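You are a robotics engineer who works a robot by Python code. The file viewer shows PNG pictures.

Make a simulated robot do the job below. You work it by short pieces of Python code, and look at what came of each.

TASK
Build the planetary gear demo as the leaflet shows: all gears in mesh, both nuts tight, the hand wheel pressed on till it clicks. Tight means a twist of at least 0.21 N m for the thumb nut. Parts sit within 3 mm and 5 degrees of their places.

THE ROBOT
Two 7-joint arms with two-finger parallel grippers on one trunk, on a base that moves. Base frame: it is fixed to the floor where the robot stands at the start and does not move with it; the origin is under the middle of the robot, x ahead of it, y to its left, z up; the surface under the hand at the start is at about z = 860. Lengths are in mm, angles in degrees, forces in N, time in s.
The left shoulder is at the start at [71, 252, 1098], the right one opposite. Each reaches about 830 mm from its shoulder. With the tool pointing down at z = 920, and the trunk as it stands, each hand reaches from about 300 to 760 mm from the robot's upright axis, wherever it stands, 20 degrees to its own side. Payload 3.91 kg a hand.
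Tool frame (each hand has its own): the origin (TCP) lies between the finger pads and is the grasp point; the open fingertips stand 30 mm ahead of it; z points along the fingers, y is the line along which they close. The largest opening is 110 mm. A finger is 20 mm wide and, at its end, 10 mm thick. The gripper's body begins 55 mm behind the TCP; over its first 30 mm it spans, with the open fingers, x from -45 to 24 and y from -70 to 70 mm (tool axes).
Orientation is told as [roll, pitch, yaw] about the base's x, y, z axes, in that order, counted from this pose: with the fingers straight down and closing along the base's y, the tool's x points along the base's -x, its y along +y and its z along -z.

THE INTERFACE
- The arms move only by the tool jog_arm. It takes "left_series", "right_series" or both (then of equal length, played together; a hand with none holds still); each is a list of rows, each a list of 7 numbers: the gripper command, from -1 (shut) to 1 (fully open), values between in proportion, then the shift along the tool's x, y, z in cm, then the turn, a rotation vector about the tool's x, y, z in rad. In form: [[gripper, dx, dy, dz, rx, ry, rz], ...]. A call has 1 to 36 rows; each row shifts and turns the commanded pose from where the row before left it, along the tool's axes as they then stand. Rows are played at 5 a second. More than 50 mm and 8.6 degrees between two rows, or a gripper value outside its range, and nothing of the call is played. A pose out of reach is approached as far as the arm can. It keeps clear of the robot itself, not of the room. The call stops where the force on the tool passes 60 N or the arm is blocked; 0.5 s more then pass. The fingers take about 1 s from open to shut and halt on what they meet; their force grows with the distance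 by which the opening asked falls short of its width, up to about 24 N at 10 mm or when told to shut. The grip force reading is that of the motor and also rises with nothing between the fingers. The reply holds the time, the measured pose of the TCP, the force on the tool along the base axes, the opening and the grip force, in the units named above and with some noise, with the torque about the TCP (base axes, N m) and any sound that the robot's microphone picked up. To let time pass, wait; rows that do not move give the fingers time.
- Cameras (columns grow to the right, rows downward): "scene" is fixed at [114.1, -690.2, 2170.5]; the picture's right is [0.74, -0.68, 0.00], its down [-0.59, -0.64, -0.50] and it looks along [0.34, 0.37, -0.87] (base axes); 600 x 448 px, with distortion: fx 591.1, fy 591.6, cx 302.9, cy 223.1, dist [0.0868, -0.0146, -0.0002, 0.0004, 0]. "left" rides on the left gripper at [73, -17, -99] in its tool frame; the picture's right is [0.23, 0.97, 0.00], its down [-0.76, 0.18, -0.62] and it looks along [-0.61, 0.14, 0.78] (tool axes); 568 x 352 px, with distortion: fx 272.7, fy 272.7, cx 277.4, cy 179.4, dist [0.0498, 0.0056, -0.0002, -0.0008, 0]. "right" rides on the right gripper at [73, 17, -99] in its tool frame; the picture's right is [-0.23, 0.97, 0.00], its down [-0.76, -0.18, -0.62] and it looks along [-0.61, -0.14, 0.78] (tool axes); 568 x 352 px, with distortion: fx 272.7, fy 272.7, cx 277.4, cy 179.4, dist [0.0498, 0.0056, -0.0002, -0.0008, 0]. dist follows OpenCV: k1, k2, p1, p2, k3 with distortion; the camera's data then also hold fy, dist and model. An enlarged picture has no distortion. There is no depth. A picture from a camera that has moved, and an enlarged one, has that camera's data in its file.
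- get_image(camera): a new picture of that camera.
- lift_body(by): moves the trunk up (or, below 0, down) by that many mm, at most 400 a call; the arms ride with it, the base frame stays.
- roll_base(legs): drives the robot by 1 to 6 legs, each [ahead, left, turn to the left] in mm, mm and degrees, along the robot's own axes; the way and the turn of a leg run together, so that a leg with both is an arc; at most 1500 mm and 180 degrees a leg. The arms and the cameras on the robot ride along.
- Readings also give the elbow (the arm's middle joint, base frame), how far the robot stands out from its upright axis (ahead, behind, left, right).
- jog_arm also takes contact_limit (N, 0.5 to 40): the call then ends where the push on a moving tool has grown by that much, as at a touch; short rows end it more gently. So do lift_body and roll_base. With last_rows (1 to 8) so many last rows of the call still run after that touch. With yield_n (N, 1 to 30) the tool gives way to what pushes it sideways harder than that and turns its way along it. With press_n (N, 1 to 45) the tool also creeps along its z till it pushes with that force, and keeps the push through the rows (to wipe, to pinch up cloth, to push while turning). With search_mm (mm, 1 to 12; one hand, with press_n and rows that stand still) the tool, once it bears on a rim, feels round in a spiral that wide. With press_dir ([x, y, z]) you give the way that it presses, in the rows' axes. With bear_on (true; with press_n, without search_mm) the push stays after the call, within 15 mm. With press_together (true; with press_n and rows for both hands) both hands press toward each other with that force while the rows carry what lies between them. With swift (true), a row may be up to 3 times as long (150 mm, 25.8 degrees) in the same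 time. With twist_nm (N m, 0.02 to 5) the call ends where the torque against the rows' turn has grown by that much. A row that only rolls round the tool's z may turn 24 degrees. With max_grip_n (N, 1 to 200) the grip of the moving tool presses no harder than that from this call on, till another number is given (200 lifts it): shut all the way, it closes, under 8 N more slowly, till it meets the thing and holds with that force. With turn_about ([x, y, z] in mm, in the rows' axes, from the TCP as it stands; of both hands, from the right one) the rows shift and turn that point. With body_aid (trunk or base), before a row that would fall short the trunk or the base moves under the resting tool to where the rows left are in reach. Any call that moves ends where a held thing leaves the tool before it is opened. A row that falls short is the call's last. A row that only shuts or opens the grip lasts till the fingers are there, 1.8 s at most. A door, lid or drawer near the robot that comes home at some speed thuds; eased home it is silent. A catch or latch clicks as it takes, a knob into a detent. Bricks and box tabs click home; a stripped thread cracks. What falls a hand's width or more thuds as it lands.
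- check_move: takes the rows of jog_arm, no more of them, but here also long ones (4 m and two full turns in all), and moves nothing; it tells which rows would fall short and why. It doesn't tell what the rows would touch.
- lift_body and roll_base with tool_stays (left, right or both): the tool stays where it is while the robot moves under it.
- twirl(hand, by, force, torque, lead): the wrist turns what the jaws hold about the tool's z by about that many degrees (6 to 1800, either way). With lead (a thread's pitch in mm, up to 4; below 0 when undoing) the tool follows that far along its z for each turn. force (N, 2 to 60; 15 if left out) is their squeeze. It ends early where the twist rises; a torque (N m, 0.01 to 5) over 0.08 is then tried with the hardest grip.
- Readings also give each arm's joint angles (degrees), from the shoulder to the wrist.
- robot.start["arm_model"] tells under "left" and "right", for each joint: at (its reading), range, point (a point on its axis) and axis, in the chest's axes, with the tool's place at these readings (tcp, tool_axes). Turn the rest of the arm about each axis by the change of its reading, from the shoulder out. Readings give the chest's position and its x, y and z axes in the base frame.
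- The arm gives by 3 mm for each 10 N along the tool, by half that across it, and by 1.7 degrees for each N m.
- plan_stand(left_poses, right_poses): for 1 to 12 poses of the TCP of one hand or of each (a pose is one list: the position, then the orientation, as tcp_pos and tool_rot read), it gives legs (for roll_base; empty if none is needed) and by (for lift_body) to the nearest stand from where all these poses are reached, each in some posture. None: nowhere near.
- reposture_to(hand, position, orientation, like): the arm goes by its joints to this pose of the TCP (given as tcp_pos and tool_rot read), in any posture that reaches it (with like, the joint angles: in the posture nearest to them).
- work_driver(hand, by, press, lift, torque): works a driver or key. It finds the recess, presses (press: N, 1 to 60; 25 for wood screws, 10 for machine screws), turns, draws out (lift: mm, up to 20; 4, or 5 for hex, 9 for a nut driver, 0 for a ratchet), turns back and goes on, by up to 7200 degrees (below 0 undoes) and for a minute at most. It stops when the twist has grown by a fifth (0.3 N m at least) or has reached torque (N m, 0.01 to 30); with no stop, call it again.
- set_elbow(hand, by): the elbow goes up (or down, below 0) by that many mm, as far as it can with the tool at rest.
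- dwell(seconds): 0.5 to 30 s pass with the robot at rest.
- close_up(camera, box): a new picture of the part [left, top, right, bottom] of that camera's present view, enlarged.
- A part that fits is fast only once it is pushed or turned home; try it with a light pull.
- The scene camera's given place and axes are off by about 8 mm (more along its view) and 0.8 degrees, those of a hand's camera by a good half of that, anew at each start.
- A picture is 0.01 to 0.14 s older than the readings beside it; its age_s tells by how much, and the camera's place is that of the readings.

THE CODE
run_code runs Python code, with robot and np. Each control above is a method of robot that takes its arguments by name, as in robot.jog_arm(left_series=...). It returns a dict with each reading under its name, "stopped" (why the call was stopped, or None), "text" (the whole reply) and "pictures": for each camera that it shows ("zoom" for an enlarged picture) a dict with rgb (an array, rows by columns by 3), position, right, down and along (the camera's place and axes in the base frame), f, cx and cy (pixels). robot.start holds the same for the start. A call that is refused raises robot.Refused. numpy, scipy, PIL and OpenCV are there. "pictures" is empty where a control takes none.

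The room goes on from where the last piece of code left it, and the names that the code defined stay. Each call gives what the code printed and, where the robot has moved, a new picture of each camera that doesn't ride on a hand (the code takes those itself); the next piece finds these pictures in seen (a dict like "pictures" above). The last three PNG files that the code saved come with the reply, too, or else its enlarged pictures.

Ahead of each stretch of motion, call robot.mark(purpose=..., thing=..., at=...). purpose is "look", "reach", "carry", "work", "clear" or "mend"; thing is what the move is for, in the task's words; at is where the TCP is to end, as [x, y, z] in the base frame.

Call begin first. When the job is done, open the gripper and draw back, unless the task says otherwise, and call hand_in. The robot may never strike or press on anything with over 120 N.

Request:
begin()

```text
The code runs in /workdir/runs/start0.
time: 0.0
left_tcp_pos: [430.7, 43.5, 1149.2]
left_tool_rot: [0.0, 0.0, 0.1]
left_wrist_force: [0.1, -0.8, -0.6]
left_ft_torque: [-0.03, -0.01, 0.02]
left_width: 110.0
left_finger_force: 0.0
left_joint angles: [135.9, 15.6, -66.8, 94.1, 109.2, -115.2, 86.2]
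left_elbow: [382.4, 315.8, 1199.0]
right_tcp_pos: [328.2, -281.4, 1142.3]
right_tool_rot: [0.1, 0.0, 0.0]
right_wrist_force: [0.5, -0.1, 0.5]
right_ft_torque: [0.0, 0.02, -0.03]
right_width: 110.2
right_finger_force: 0.1
right_joint angles: [27.7, 130.4, 33.9, 125.3, 139.1, -87.0, 47.3]
right_elbow: [105.6, -494.8, 1327.3]
trunk travel left (down, up): [-363.0, 152.0]
robot x, y, heading: [1.8, 0.7, 0.3]
stands out: [481.0, 303.0, 385.0, 574.0]
chest position: [53.2, 0.8, 1108.1]
chest axes: [[0.8671, 0.0, -0.4981], [0.0, 1.0, 0.0], [0.4981, 0.0, 0.8671]]
at 0 s; pictures: scene
```

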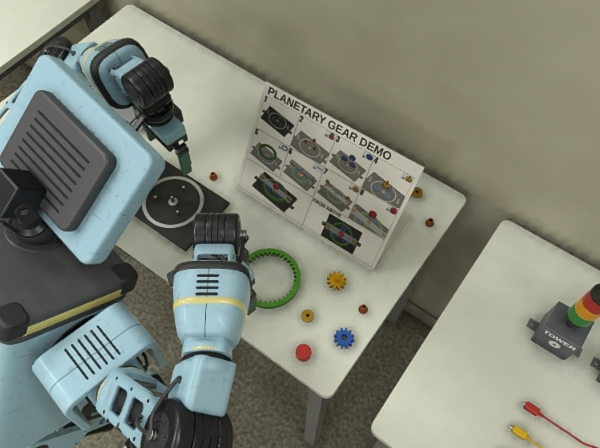

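```python
from PIL import Image
import cv2
def save(p,name,s=1):
    a=p['rgb'] if isinstance(p,dict) else p
    im=Image.fromarray(np.asarray(a).astype(np.uint8))
    if s!=1: im=im.resize((int(im.width*s),int(im.height*s)),Image.LANCZOS)
    im.save(name)
r=robot.close_up(camera="scene",box=[230,75,430,275])
print(r.keys(), {k:(v if k!='rgb' else v.shape) for k,v in r['pictures']['zoom'].items()})
save(r['pictures']['zoom'],'a.png')
l=robot.get_image(camera="left"); rr=robot.get_image(camera="right")
save(l['pictures']['left'],'l.png',2); save(rr['pictures']['right'],'r.png',2)
print(robot.start.keys()); print(robot.start['arm_model'])
```

```text
dict_keys(['stopped', 'text', '2.25 times; it has an f, cx and cy of its own', 'pictures']) {'position': array([ 114.1, -690.2, 2170.5]), 'right': array([ 0.736, -0.677,  0.   ]), 'down': array([-0.5857, -0.6367, -0.5015]), 'along': array([ 0.3395,  0.3691, -0.8652]), 'f': 1327.9, 'cx': 239.6, 'cy': 330.4, 'age_s': 0.113, 'rgb': (447, 600, 3)}
dict_keys(['stopped', 'text', 'time', 'left_tcp_pos', 'left_tool_rot', 'left_wrist_force', 'left_ft_torque', 'left_width', 'left_finger_force', 'left_joint angles', 'left_elbow', 'right_tcp_pos', 'right_tool_rot', 'right_wrist_force', 'right_ft_torque', 'right_width', 'right_finger_force', 'right_joint angles', 'right_elbow', 'trunk travel left (down, up)', 'robot x, y, heading', 'stands out', 'chest position', 'chest axes', 'pictures', 'arm_model'])
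{'left': {'at': [135.87, 15.59, -66.84, 94.14, 109.17, -115.17, 86.17], 'range': [[-66.0, 170.0], [-23.0, 147.0], [-147.0, 147.0], [2.0, 144.0], [-164.0, 164.0], [-115.0, 115.0], [-172.0, 172.0]], 'point': [[20.0, 182.0, 0.0], [20.0, 252.0, 0.0], [87.0, 278.8, 69.0], [239.9, 314.9, 243.6], [244.2, 232.2, 304.6], [211.1, 43.7, 388.2], [238.5, 43.6, 340.5]], 'axis': [[0.0, -1.0, 0.0], [-0.7177, 0.0, 0.6963], [-0.6707, -0.2687, -0.6913], [0.7335, -0.3788, -0.5644], [0.1584, 0.9027, -0.4001], [-0.8652, -0.0684, -0.4968], [-0.498, 0.0006, 0.8672]], 'slides': [False, False, False, False, False, False, False], 'tcp': [305.7, 43.6, 223.4], 'tool_axes': [[-0.8672, -0.0015, -0.498], [-0.001, 1.0, -0.0013], [0.498, -0.0006, -0.8672]]}, 'right': {'at': [27.73, 130.36, 33.87, 125.26, 139.14, -86.98, 47.35], 'range': [[-66.0, 170.0], [-23.0, 147.0], [-147.0, 147.0], [2.0, 144.0], [-164.0, 164.0], [-115.0, 115.0], [-172.0, 172.0]], 'point': [[20.0, -182.0, 0.0], [20.0, -252.0, 0.0], [-10.1, -328.1, 57.2], [-64.1, -494.8, 213.6], [-2.0, -435.0, 269.5], [126.0, -281.5, 330.4], [153.4, -281.5, 282.7]], 'axis': [[0.0, -1.0, 0.0], [-0.8852, 0.0, -0.4652], [-0.3013, -0.762, 0.5733], [-0.7876, 0.5377, 0.3008], [0.6128, 0.7346, 0.2914], [0.6377, -0.6774, 0.3667], [0.4984, 0.0, -0.8669]], 'slides': [False, False, False, False, False, False, False], 'tcp': [220.7, -281.5, 165.7], 'tool_axes': [[-0.8669, -0.0002, -0.4984], [-0.0002, 1.0, -0.0002], [0.4984, 0.0, -0.8669]]}}
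at 0 s; pictures: a.png, l.png, r.png
```

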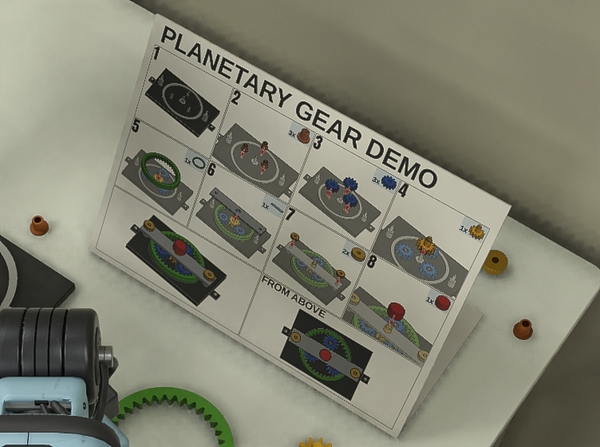

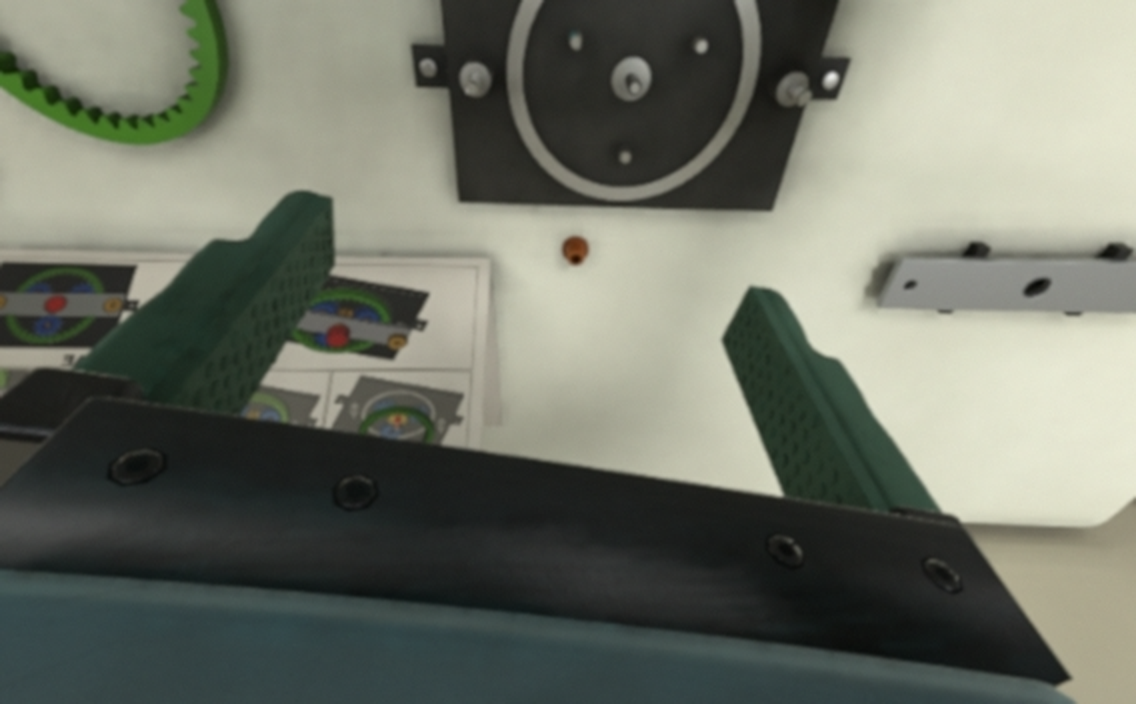

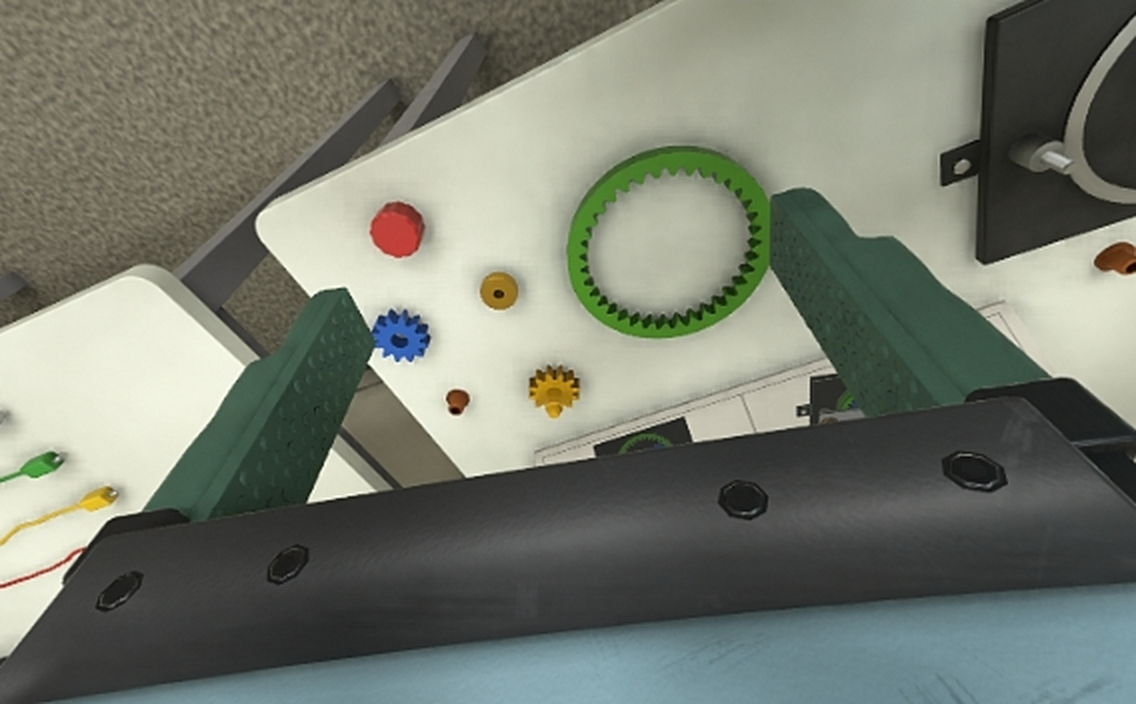

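```python
def zoom(cam,box,name=None,s=1):
    r=robot.close_up(camera=cam,box=[int(round(b)) for b in box]); p=r['pictures']['zoom']
    if name: save(p,name,s)
    return p
z1=zoom("scene",[250,90,350,165],'a.png',2)
z2=zoom("scene",[325,135,425,210],'b.png',2)
z3=zoom("scene",[238,132,338,207],'c.png',2)
```

```text
at 0 s; pictures: a.png, b.png, c.png
```

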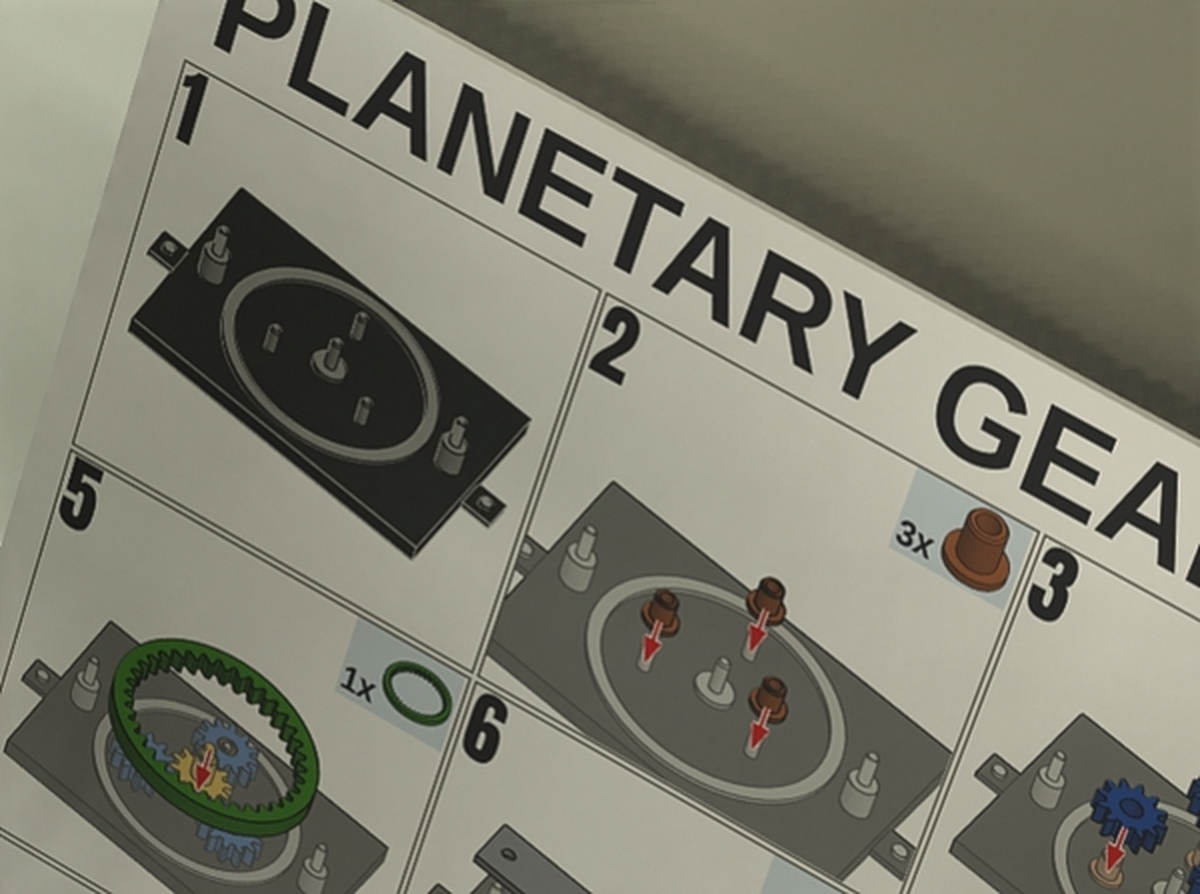

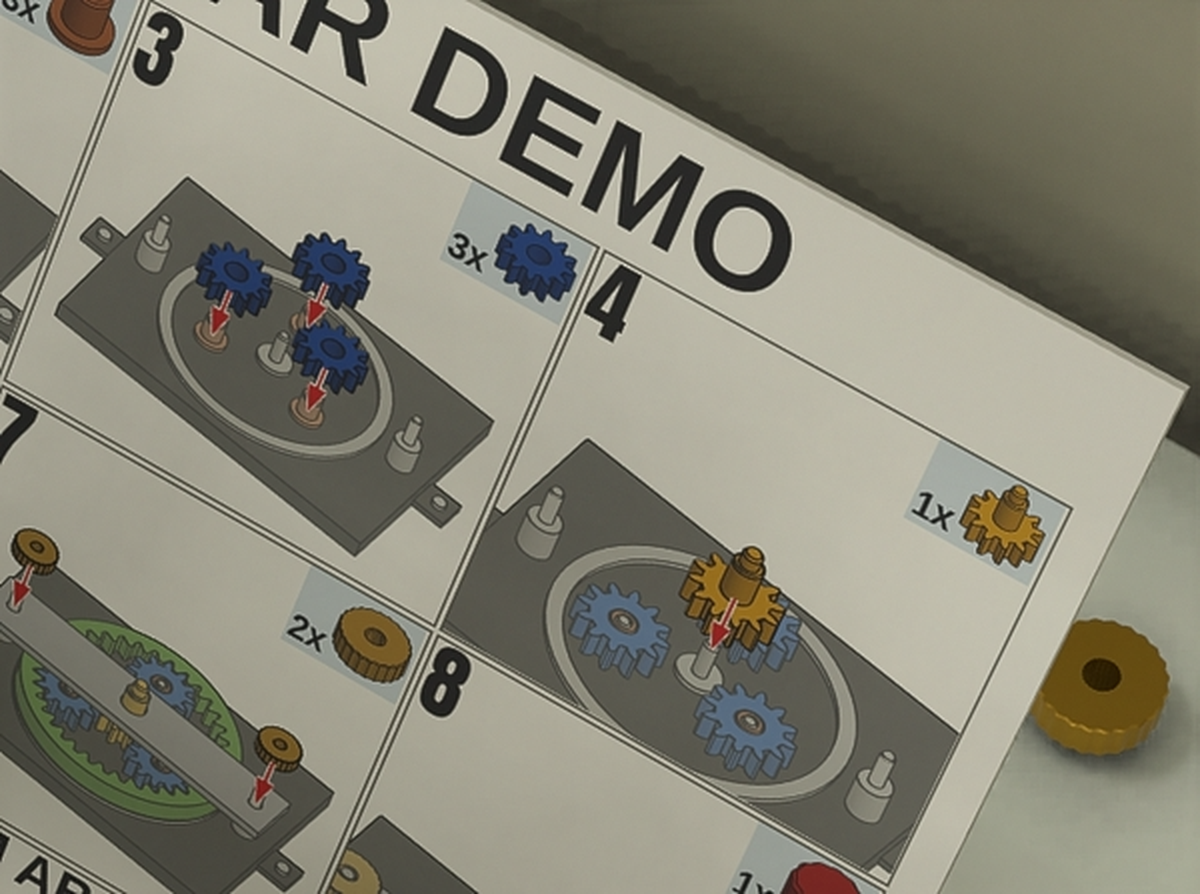

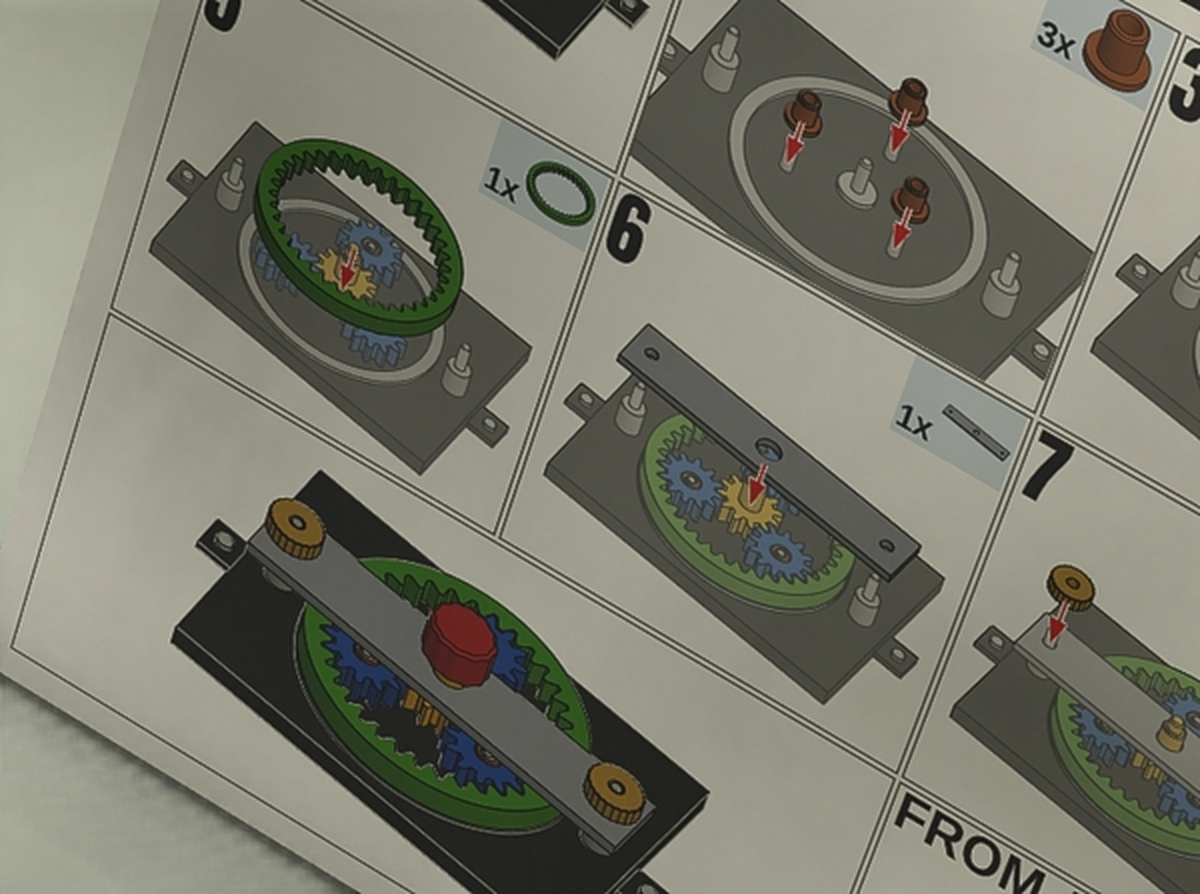

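```python
z4=zoom("scene",[305,170,405,245],'a.png',2)
z5=zoom("scene",[295,195,395,270],'b.png',2)
z6=zoom("scene",[130,160,240,260],'c.png',2)
```

```text
at 0 s; pictures: a.png, b.png, c.png
```

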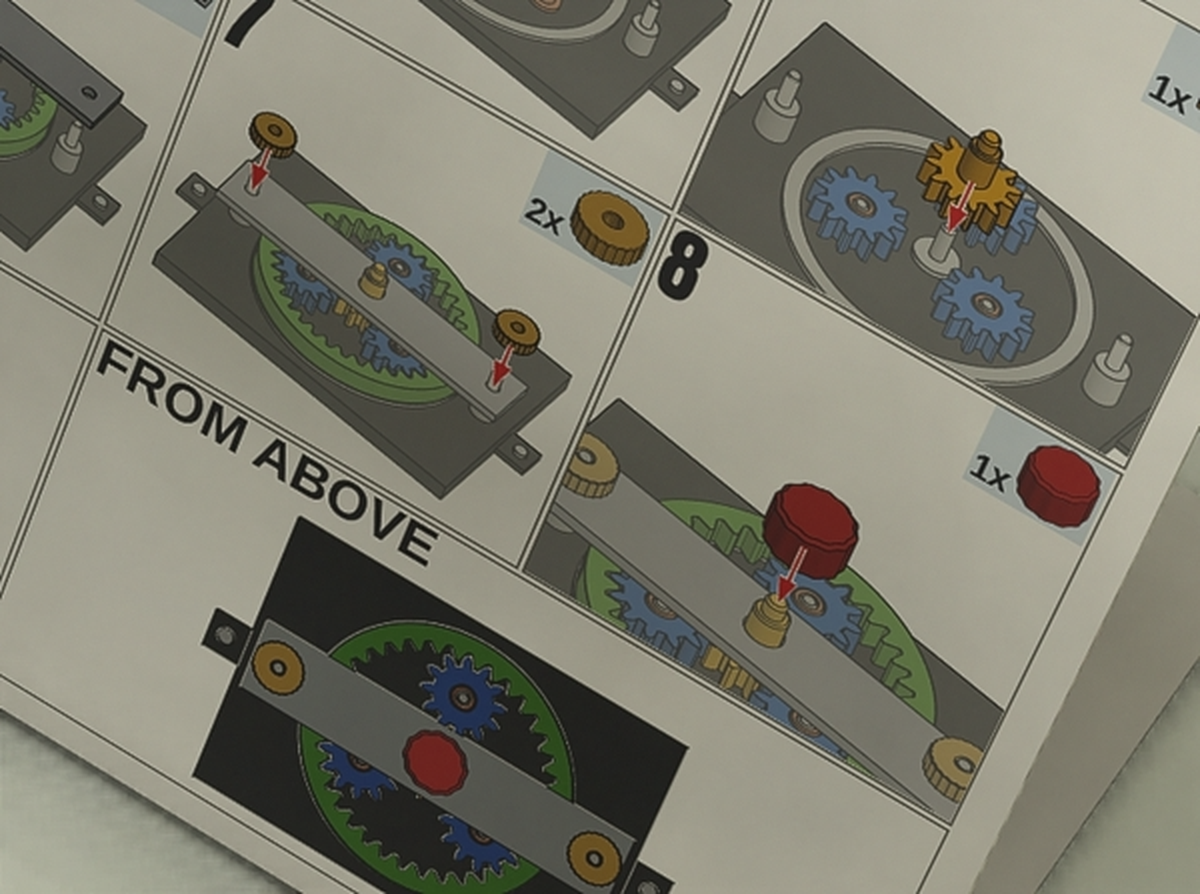

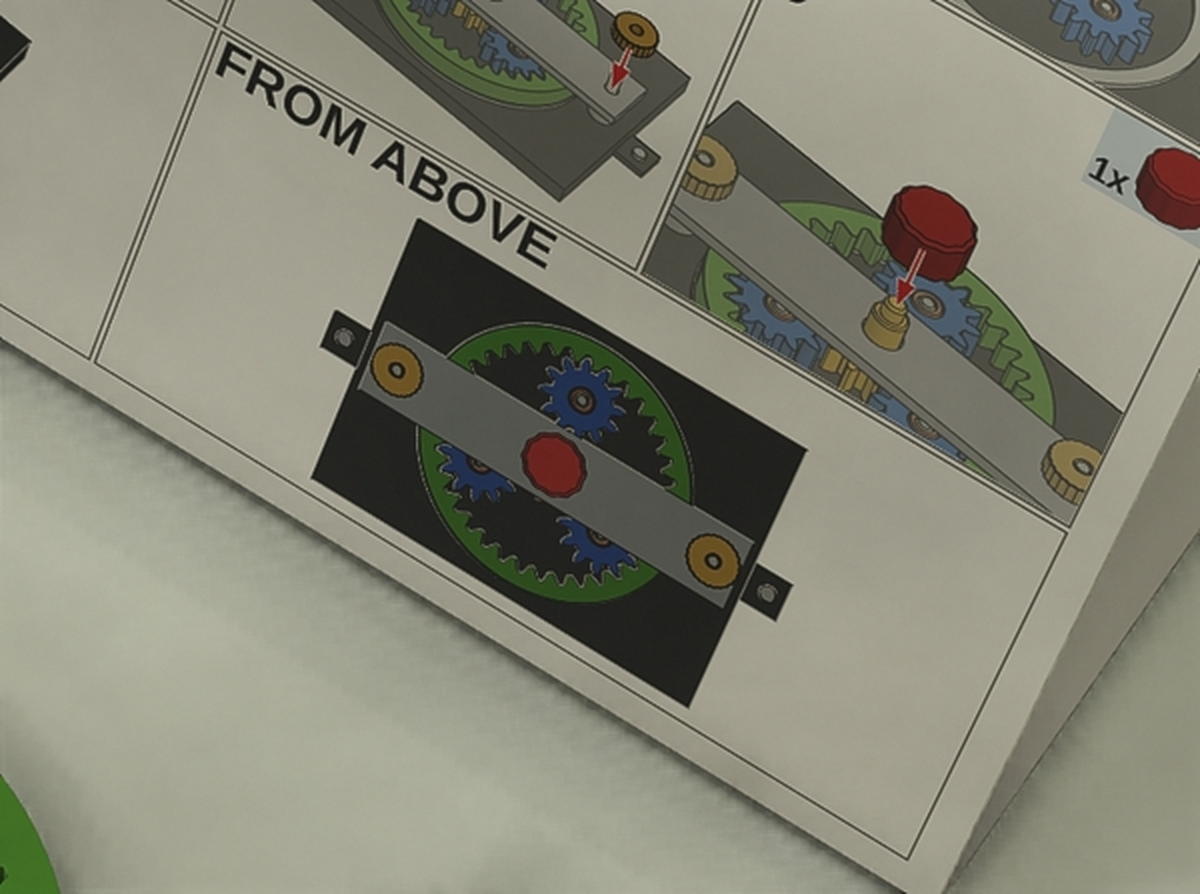

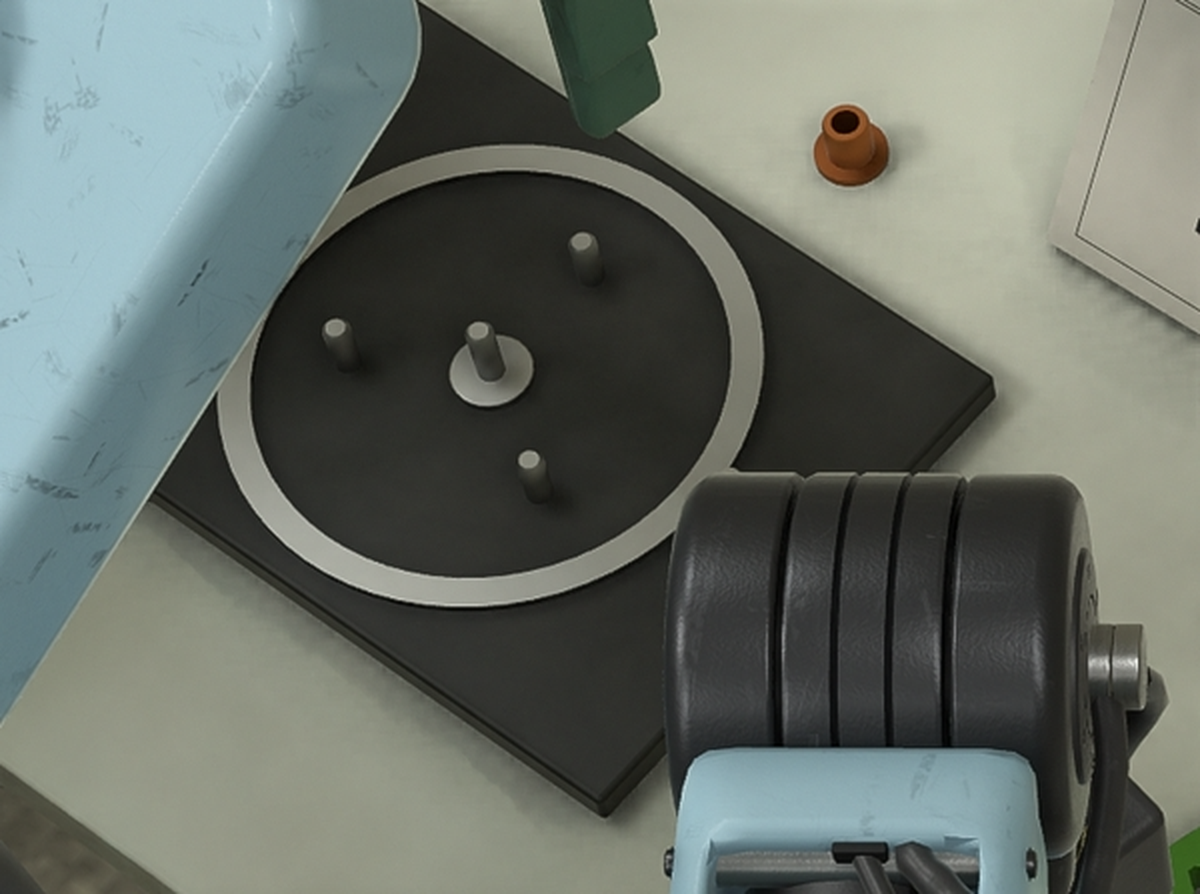

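```python
def ray(p,u,v):
    d=np.array(p['along'])+ (u-p['cx'])/p['f']*np.array(p['right'])+(v-p['cy'])/p.get('fy',p['f'])*np.array(p['down'])
    if 'dist' in p:
        K=np.array([[p['f'],0,p['cx']],[0,p.get('fy',p['f']),p['cy']],[0,0,1.]])
        xy=cv2.undistortPoints(np.array([[[u,v]]],float),K,np.array(p['dist'],float))[0,0]
        d=np.array(p['along'])+xy[0]*np.array(p['right'])+xy[1]*np.array(p['down'])
    return np.array(p['position'],float),d/np.linalg.norm(d)
def onz(p,u,v,z):
    o,d=ray(p,u,v); return o+d*(z-o[2])/d[2]
def proj(p,P):
    P=np.atleast_2d(np.array(P,float))-p['position']
    c=np.stack([P@p['right'],P@p['down'],P@p['along']],1)
    x=c[:,0]/c[:,2]; y=c[:,1]/c[:,2]
    if 'dist' in p:
        k1,k2,p1,p2,k3=p['dist']; r2=x*x+y*y; g=1+k1*r2+k2*r2*r2+k3*r2**3
        x,y=x*g+2*p1*x*y+p2*(r2+2*x*x), y*g+p1*(r2+2*y*y)+2*p2*x*y
    return np.stack([p['cx']+p['f']*x,p['cy']+p.get('fy',p['f'])*y],1)
np.set_printoptions(precision=2,suppress=True,linewidth=160)
sc=robot.start['pictures']['scene']; print({k:v for k,v in sc.items() if k!='rgb'})
for n,(u,v) in dict(b1=(213,177),b2=(363,309),b3=(429,222),n1=(307,316),n2=(417,193),sun=(336,281),pl=(343,338),wheel=(303,352),ring=(270,278),ctr=(174,201),tc1=(131,5),tc2=(467,198),tc3=(327,398),leafL=(238,190),leafR=(373,271),leafback=(407,215)).items():
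    print(n,onz(sc,u,v,865))
za=zoom("scene",[285,260,385,370],'a.png',2)
zb=zoom("scene",[60,0,260,170],'b.png',2)
zc=zoom("scene",[370,160,470,270],'c.png',2)
print({k:v for k,v in l['pictures']['left'].items() if k!='rgb'})
```

```text
{'position': array([ 114.1, -690.2, 2170.5]), 'right': array([ 0.74, -0.68,  0.  ]), 'down': array([-0.59, -0.64, -0.5 ]), 'along': array([ 0.34,  0.37, -0.87]), 'f': 591.1, 'cx': 302.9, 'cy': 223.1, 'fy': 591.6, 'dist': array([ 0.09, -0.01, -0.  ,  0.  ,  0.  ]), 'model': 'radial', 'age_s': 0.113}
b1 [546.02 133.52 865.  ]
b2 [ 572.51 -400.29  865.  ]
b3 [ 864.74 -348.15  865.  ]
n1 [ 463.79 -324.13  865.  ]
n2 [ 908.08 -268.65  865.  ]
sun [ 575.91 -306.09  865.  ]
pl [ 488.4  -418.69  865.  ]
wheel [ 398.91 -380.84  865.  ]
ring [ 463.88 -192.29  865.  ]
ctr [424.72 142.31 865.  ]
tc1 [765.87 824.73 865.  ]
tc2 [ 991.17 -366.51  865.  ]
tc3 [ 368.62 -490.49  865.  ]
leafL [568.69  56.63 865.  ]
leafR [ 660.78 -347.86  865.  ]
leafback [ 839.18 -296.42  865.  ]
{'position': array([ 356.1,   25.6, 1247.7]), 'right': array([-0.23,  0.97, -0.  ]), 'down': array([0.76, 0.18, 0.62]), 'along': array([ 0.61,  0.14, -0.78]), 'f': 272.7, 'cx': 277.4, 'cy': 179.4, 'fy': 272.7, 'dist': array([ 0.05,  0.01, -0.  , -0.  ,  0.  ]), 'model': 'radial', 'age_s': 0.036}
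at 0 s; pictures: a.png, b.png, c.png
```

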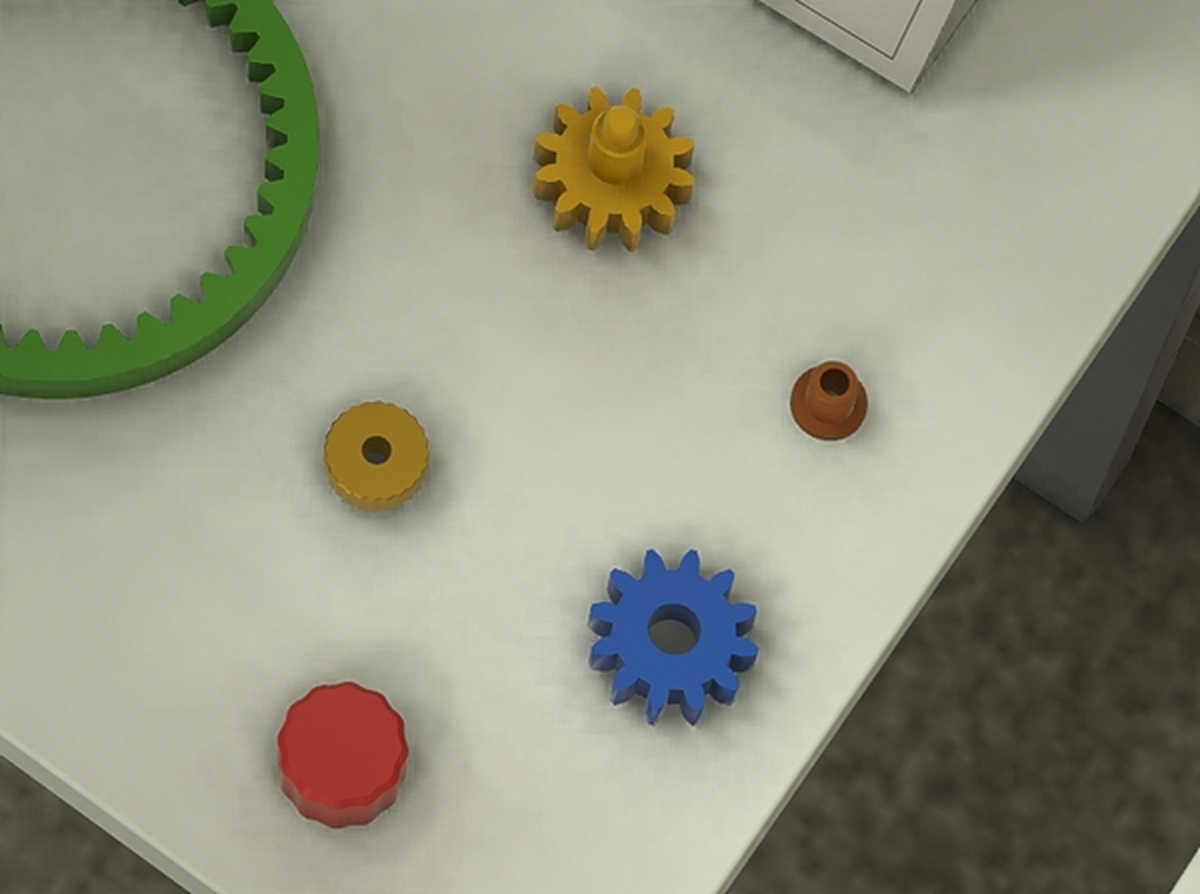

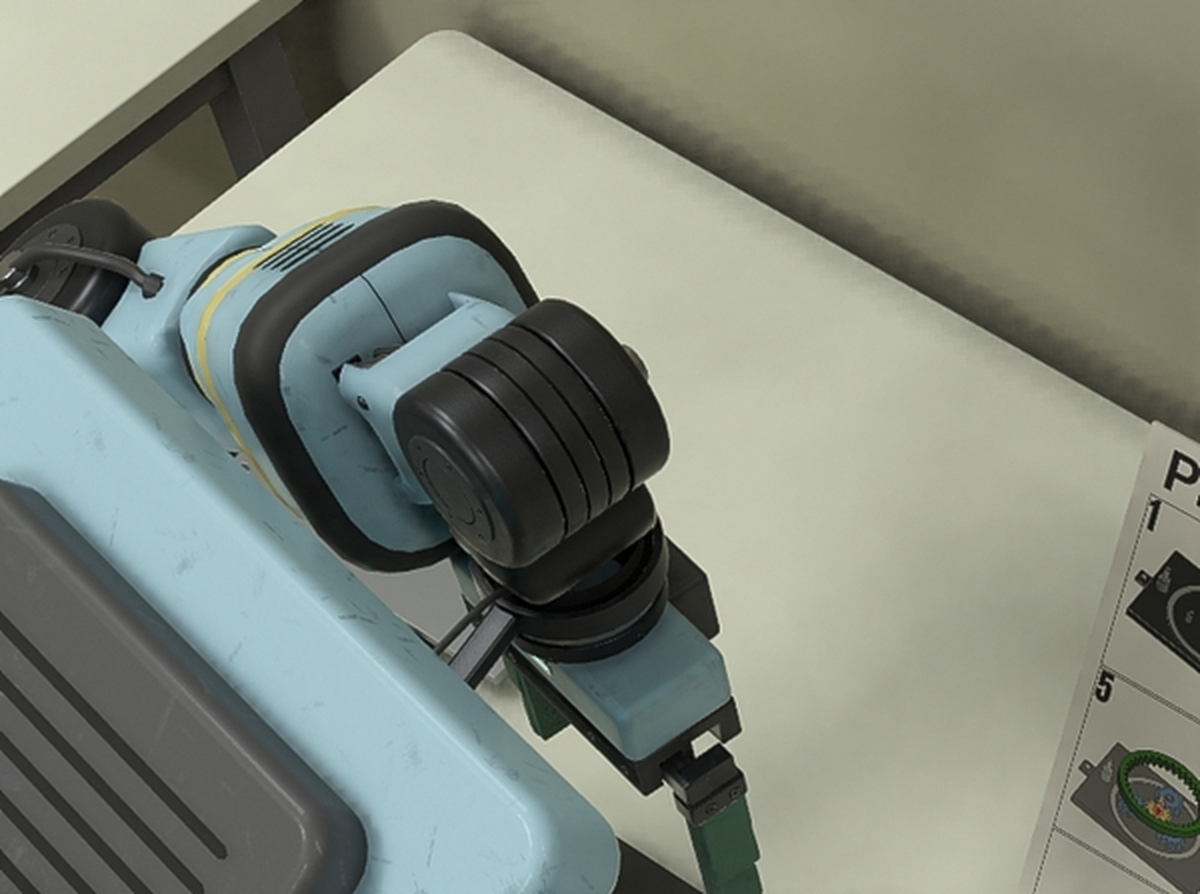

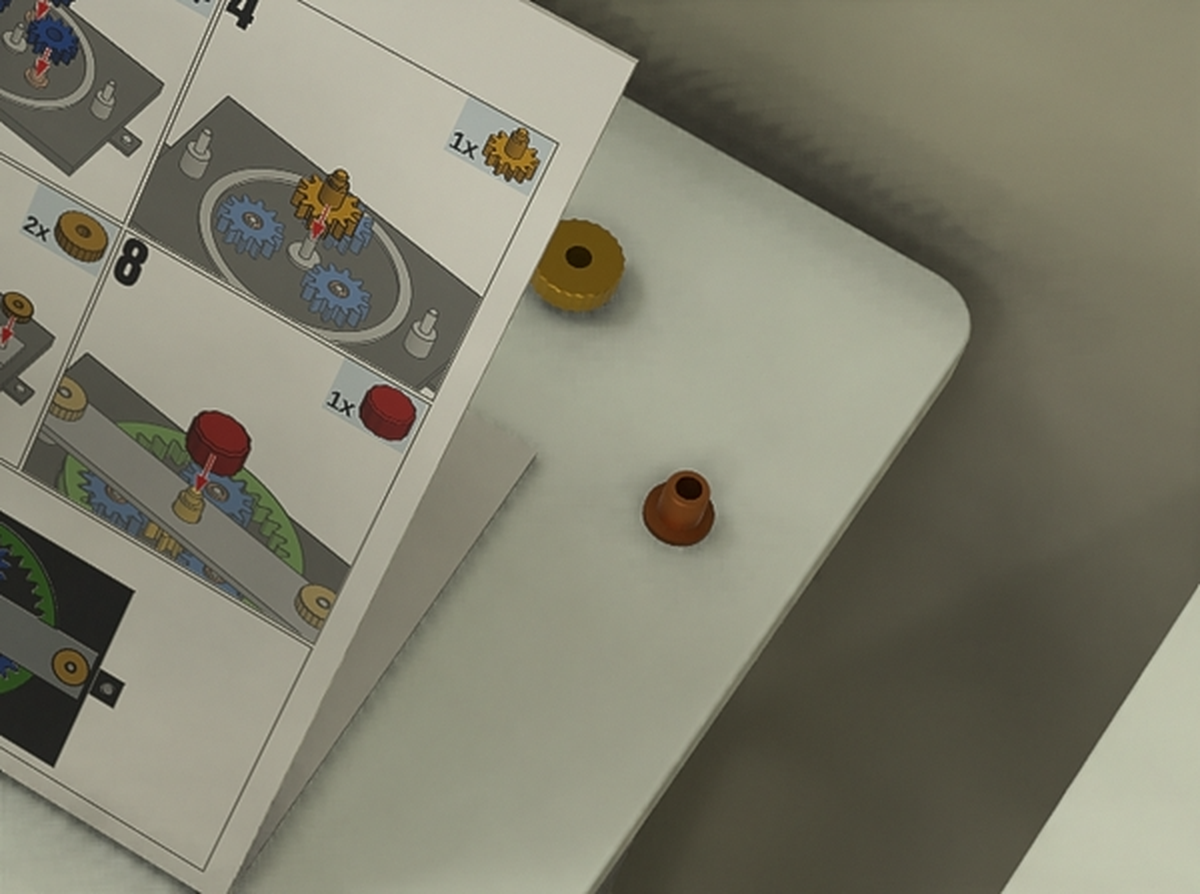

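```python
def ortho(p,x0,x1,y0,y1,z,res=1.0):
    # image: up = +x, left = +y
    xs=np.arange(x1,x0,-res); ys=np.arange(y1,y0,-res)
    X,Y=np.meshgrid(xs,ys,indexing='ij')
    P=np.stack([X.ravel(),Y.ravel(),np.full(X.size,z)],1)
    uv=proj(p,P).astype(np.float32)
    dep=(P-p['position'])@p['along']; uv[dep<=1]=-100
    return cv2.remap(np.ascontiguousarray(p['rgb']).astype(np.uint8),uv[:,0].reshape(X.shape),uv[:,1].reshape(X.shape),cv2.INTER_CUBIC)
def grid(im,x0,x1,y0,y1,res,step=100):
    im=im.copy()
    for x in np.arange(np.ceil(x0/step)*step,x1,step):
        r=int(round((x1-x)/res)); cv2.line(im,(0,r),(im.shape[1],r),(255,0,255),1); cv2.putText(im,str(int(x)),(2,r-2),0,0.4,(255,0,0),1)
    for y in np.arange(np.ceil(y0/step)*step,y1,step):
        c=int(round((y1-y)/res)); cv2.line(im,(c,0),(c,im.shape[0]),(255,0,255),1); cv2.putText(im,str(int(y)),(c+2,12),0,0.4,(255,0,0),1)
    return im
B=(50,1050,-600,900)
L0=l['pictures']['left']; R0=rr['pictures']['right']
for p,n in ((sc,'a'),(L0,'b'),(R0,'c')):
    save(grid(ortho(p,*B,860,1.25),*B,1.25),n+'.png')
```

```text
at 0 s; pictures: a.png, b.png, c.png
```

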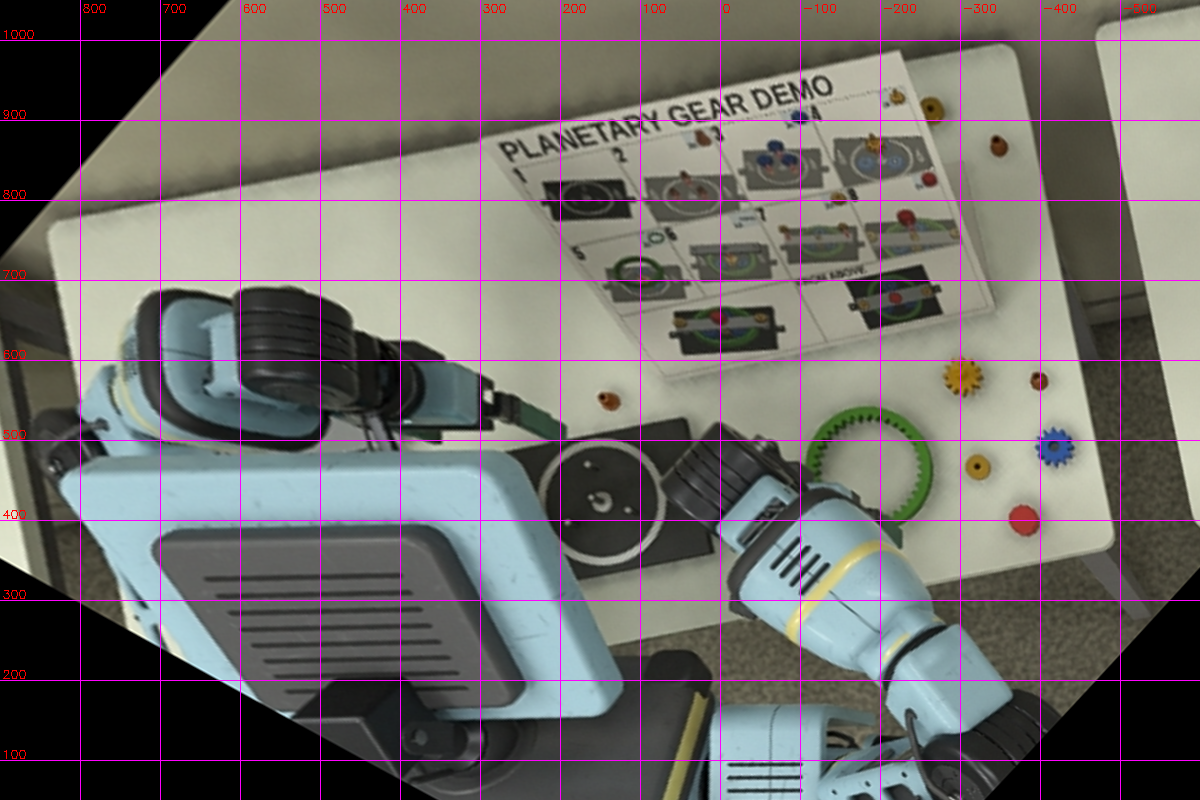

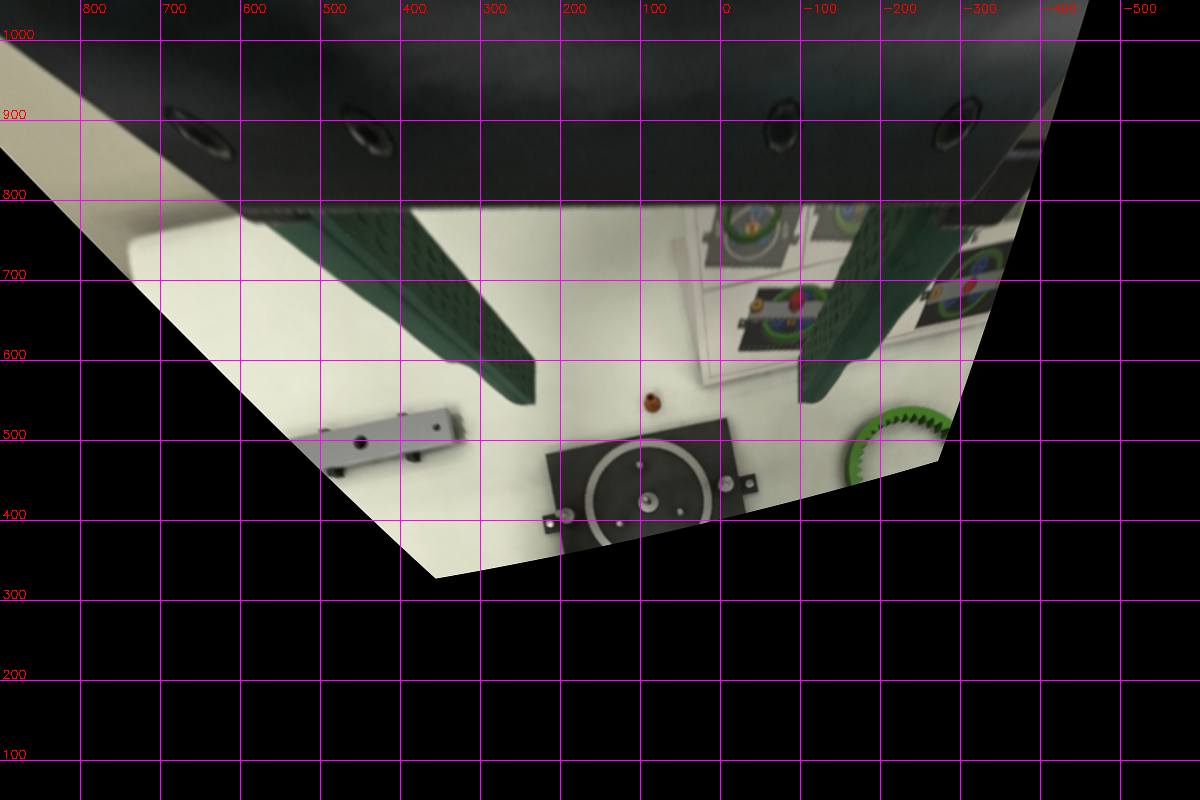

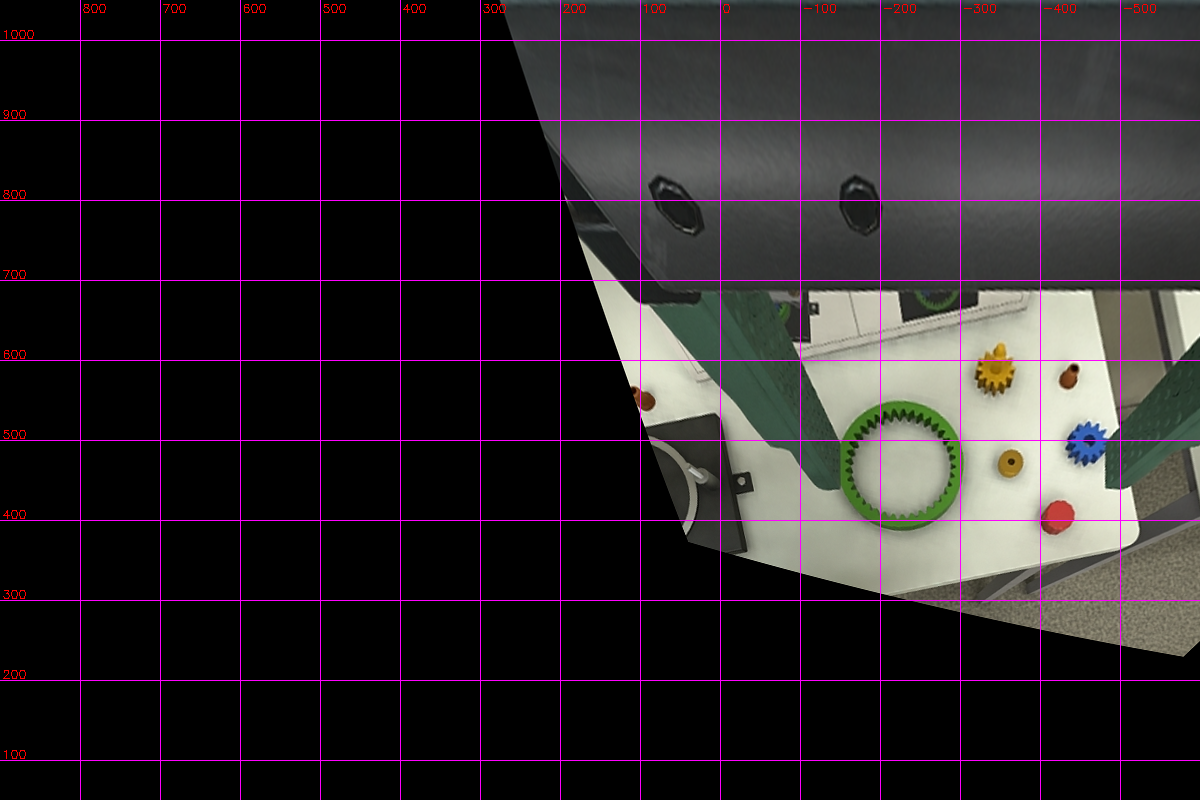

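```python
from scipy.spatial.transform import Rotation as Rot
from scipy.optimize import least_squares
R0T=np.diag([-1.,1,-1])
def Rtool(rpy): return Rot.from_euler('xyz',rpy,degrees=True).as_matrix()@R0T
def rpy_of(R): return Rot.from_matrix(R@R0T.T).as_euler('xyz',degrees=True)
PIC={}
def zoom_at(cam,P,w,key=None,name=None,s=2):
    p=robot.get_image(camera=cam)['pictures'][cam]
    H,W=p['rgb'].shape[:2]
    u,v=proj(corr(p,cam),P)[0]; h=w*H/W
    u=np.clip(u,w/2,W-w/2); v=np.clip(v,h/2,H-h/2)
    z=zoom(cam,[u-w/2,v-h/2,u+w/2,v+h/2],name,s); z['cam']=cam
    if key: PIC[key]=z
    return z
CAL={'scene':np.zeros(6),'left':np.zeros(6),'right':np.zeros(6)}
def corr(p,cam=None,c=None):
    cam=cam or p['cam']
    if c is None: c=CAL[cam]
    M=np.stack([p['right'],p['down'],p['along']],1)
    U,_,Vt=np.linalg.svd(M); M=U@Vt
    M2=M@Rot.from_rotvec(np.radians(c[3:6])).as_matrix()
    q=dict(p); q['position']=np.array(p['position'])+M@c[:3]; q['right'],q['down'],q['along']=M2.T
    return q
a=zoom_at('left',[425,90,870],140,'L0_base','a.png')
b=zoom_at('left',[545,85,870],95,'L0_bA','b.png')
c=zoom_at('left',[500,430,870],140,'L0_bar','c.png')
print({k:v for k,v in a.items() if k!='rgb'},a['rgb'].shape)
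for i in range(4):
    p=robot.get_image(camera='left'); print(p['pictures']['left']['position'],p['pictures']['left']['along']*100, p.keys())
```

```text
{'position': array([ 356.1,   25.6, 1247.7]), 'right': array([-0.23,  0.97, -0.  ]), 'down': array([0.76, 0.18, 0.62]), 'along': array([ 0.61,  0.14, -0.78]), 'f': 1119.4, 'cx': 131.8, 'cy': 721.4, 'age_s': 0.036, 'cam': 'left'} (351, 568, 3)
[ 356.1   25.6 1247.7] [ 60.6   14.06 -78.29] dict_keys(['stopped', 'text', 'taken', 'pictures'])
[ 356.1   25.6 1247.7] [ 60.6   14.06 -78.29] dict_keys(['stopped', 'text', 'taken', 'pictures'])
[ 356.1   25.6 1247.7] [ 60.6   14.06 -78.29] dict_keys(['stopped', 'text', 'taken', 'pictures'])
[ 356.1   25.6 1247.7] [ 60.6   14.06 -78.29] dict_keys(['stopped', 'text', 'taken', 'pictures'])
at 0 s; pictures: a.png, b.png, c.png
```

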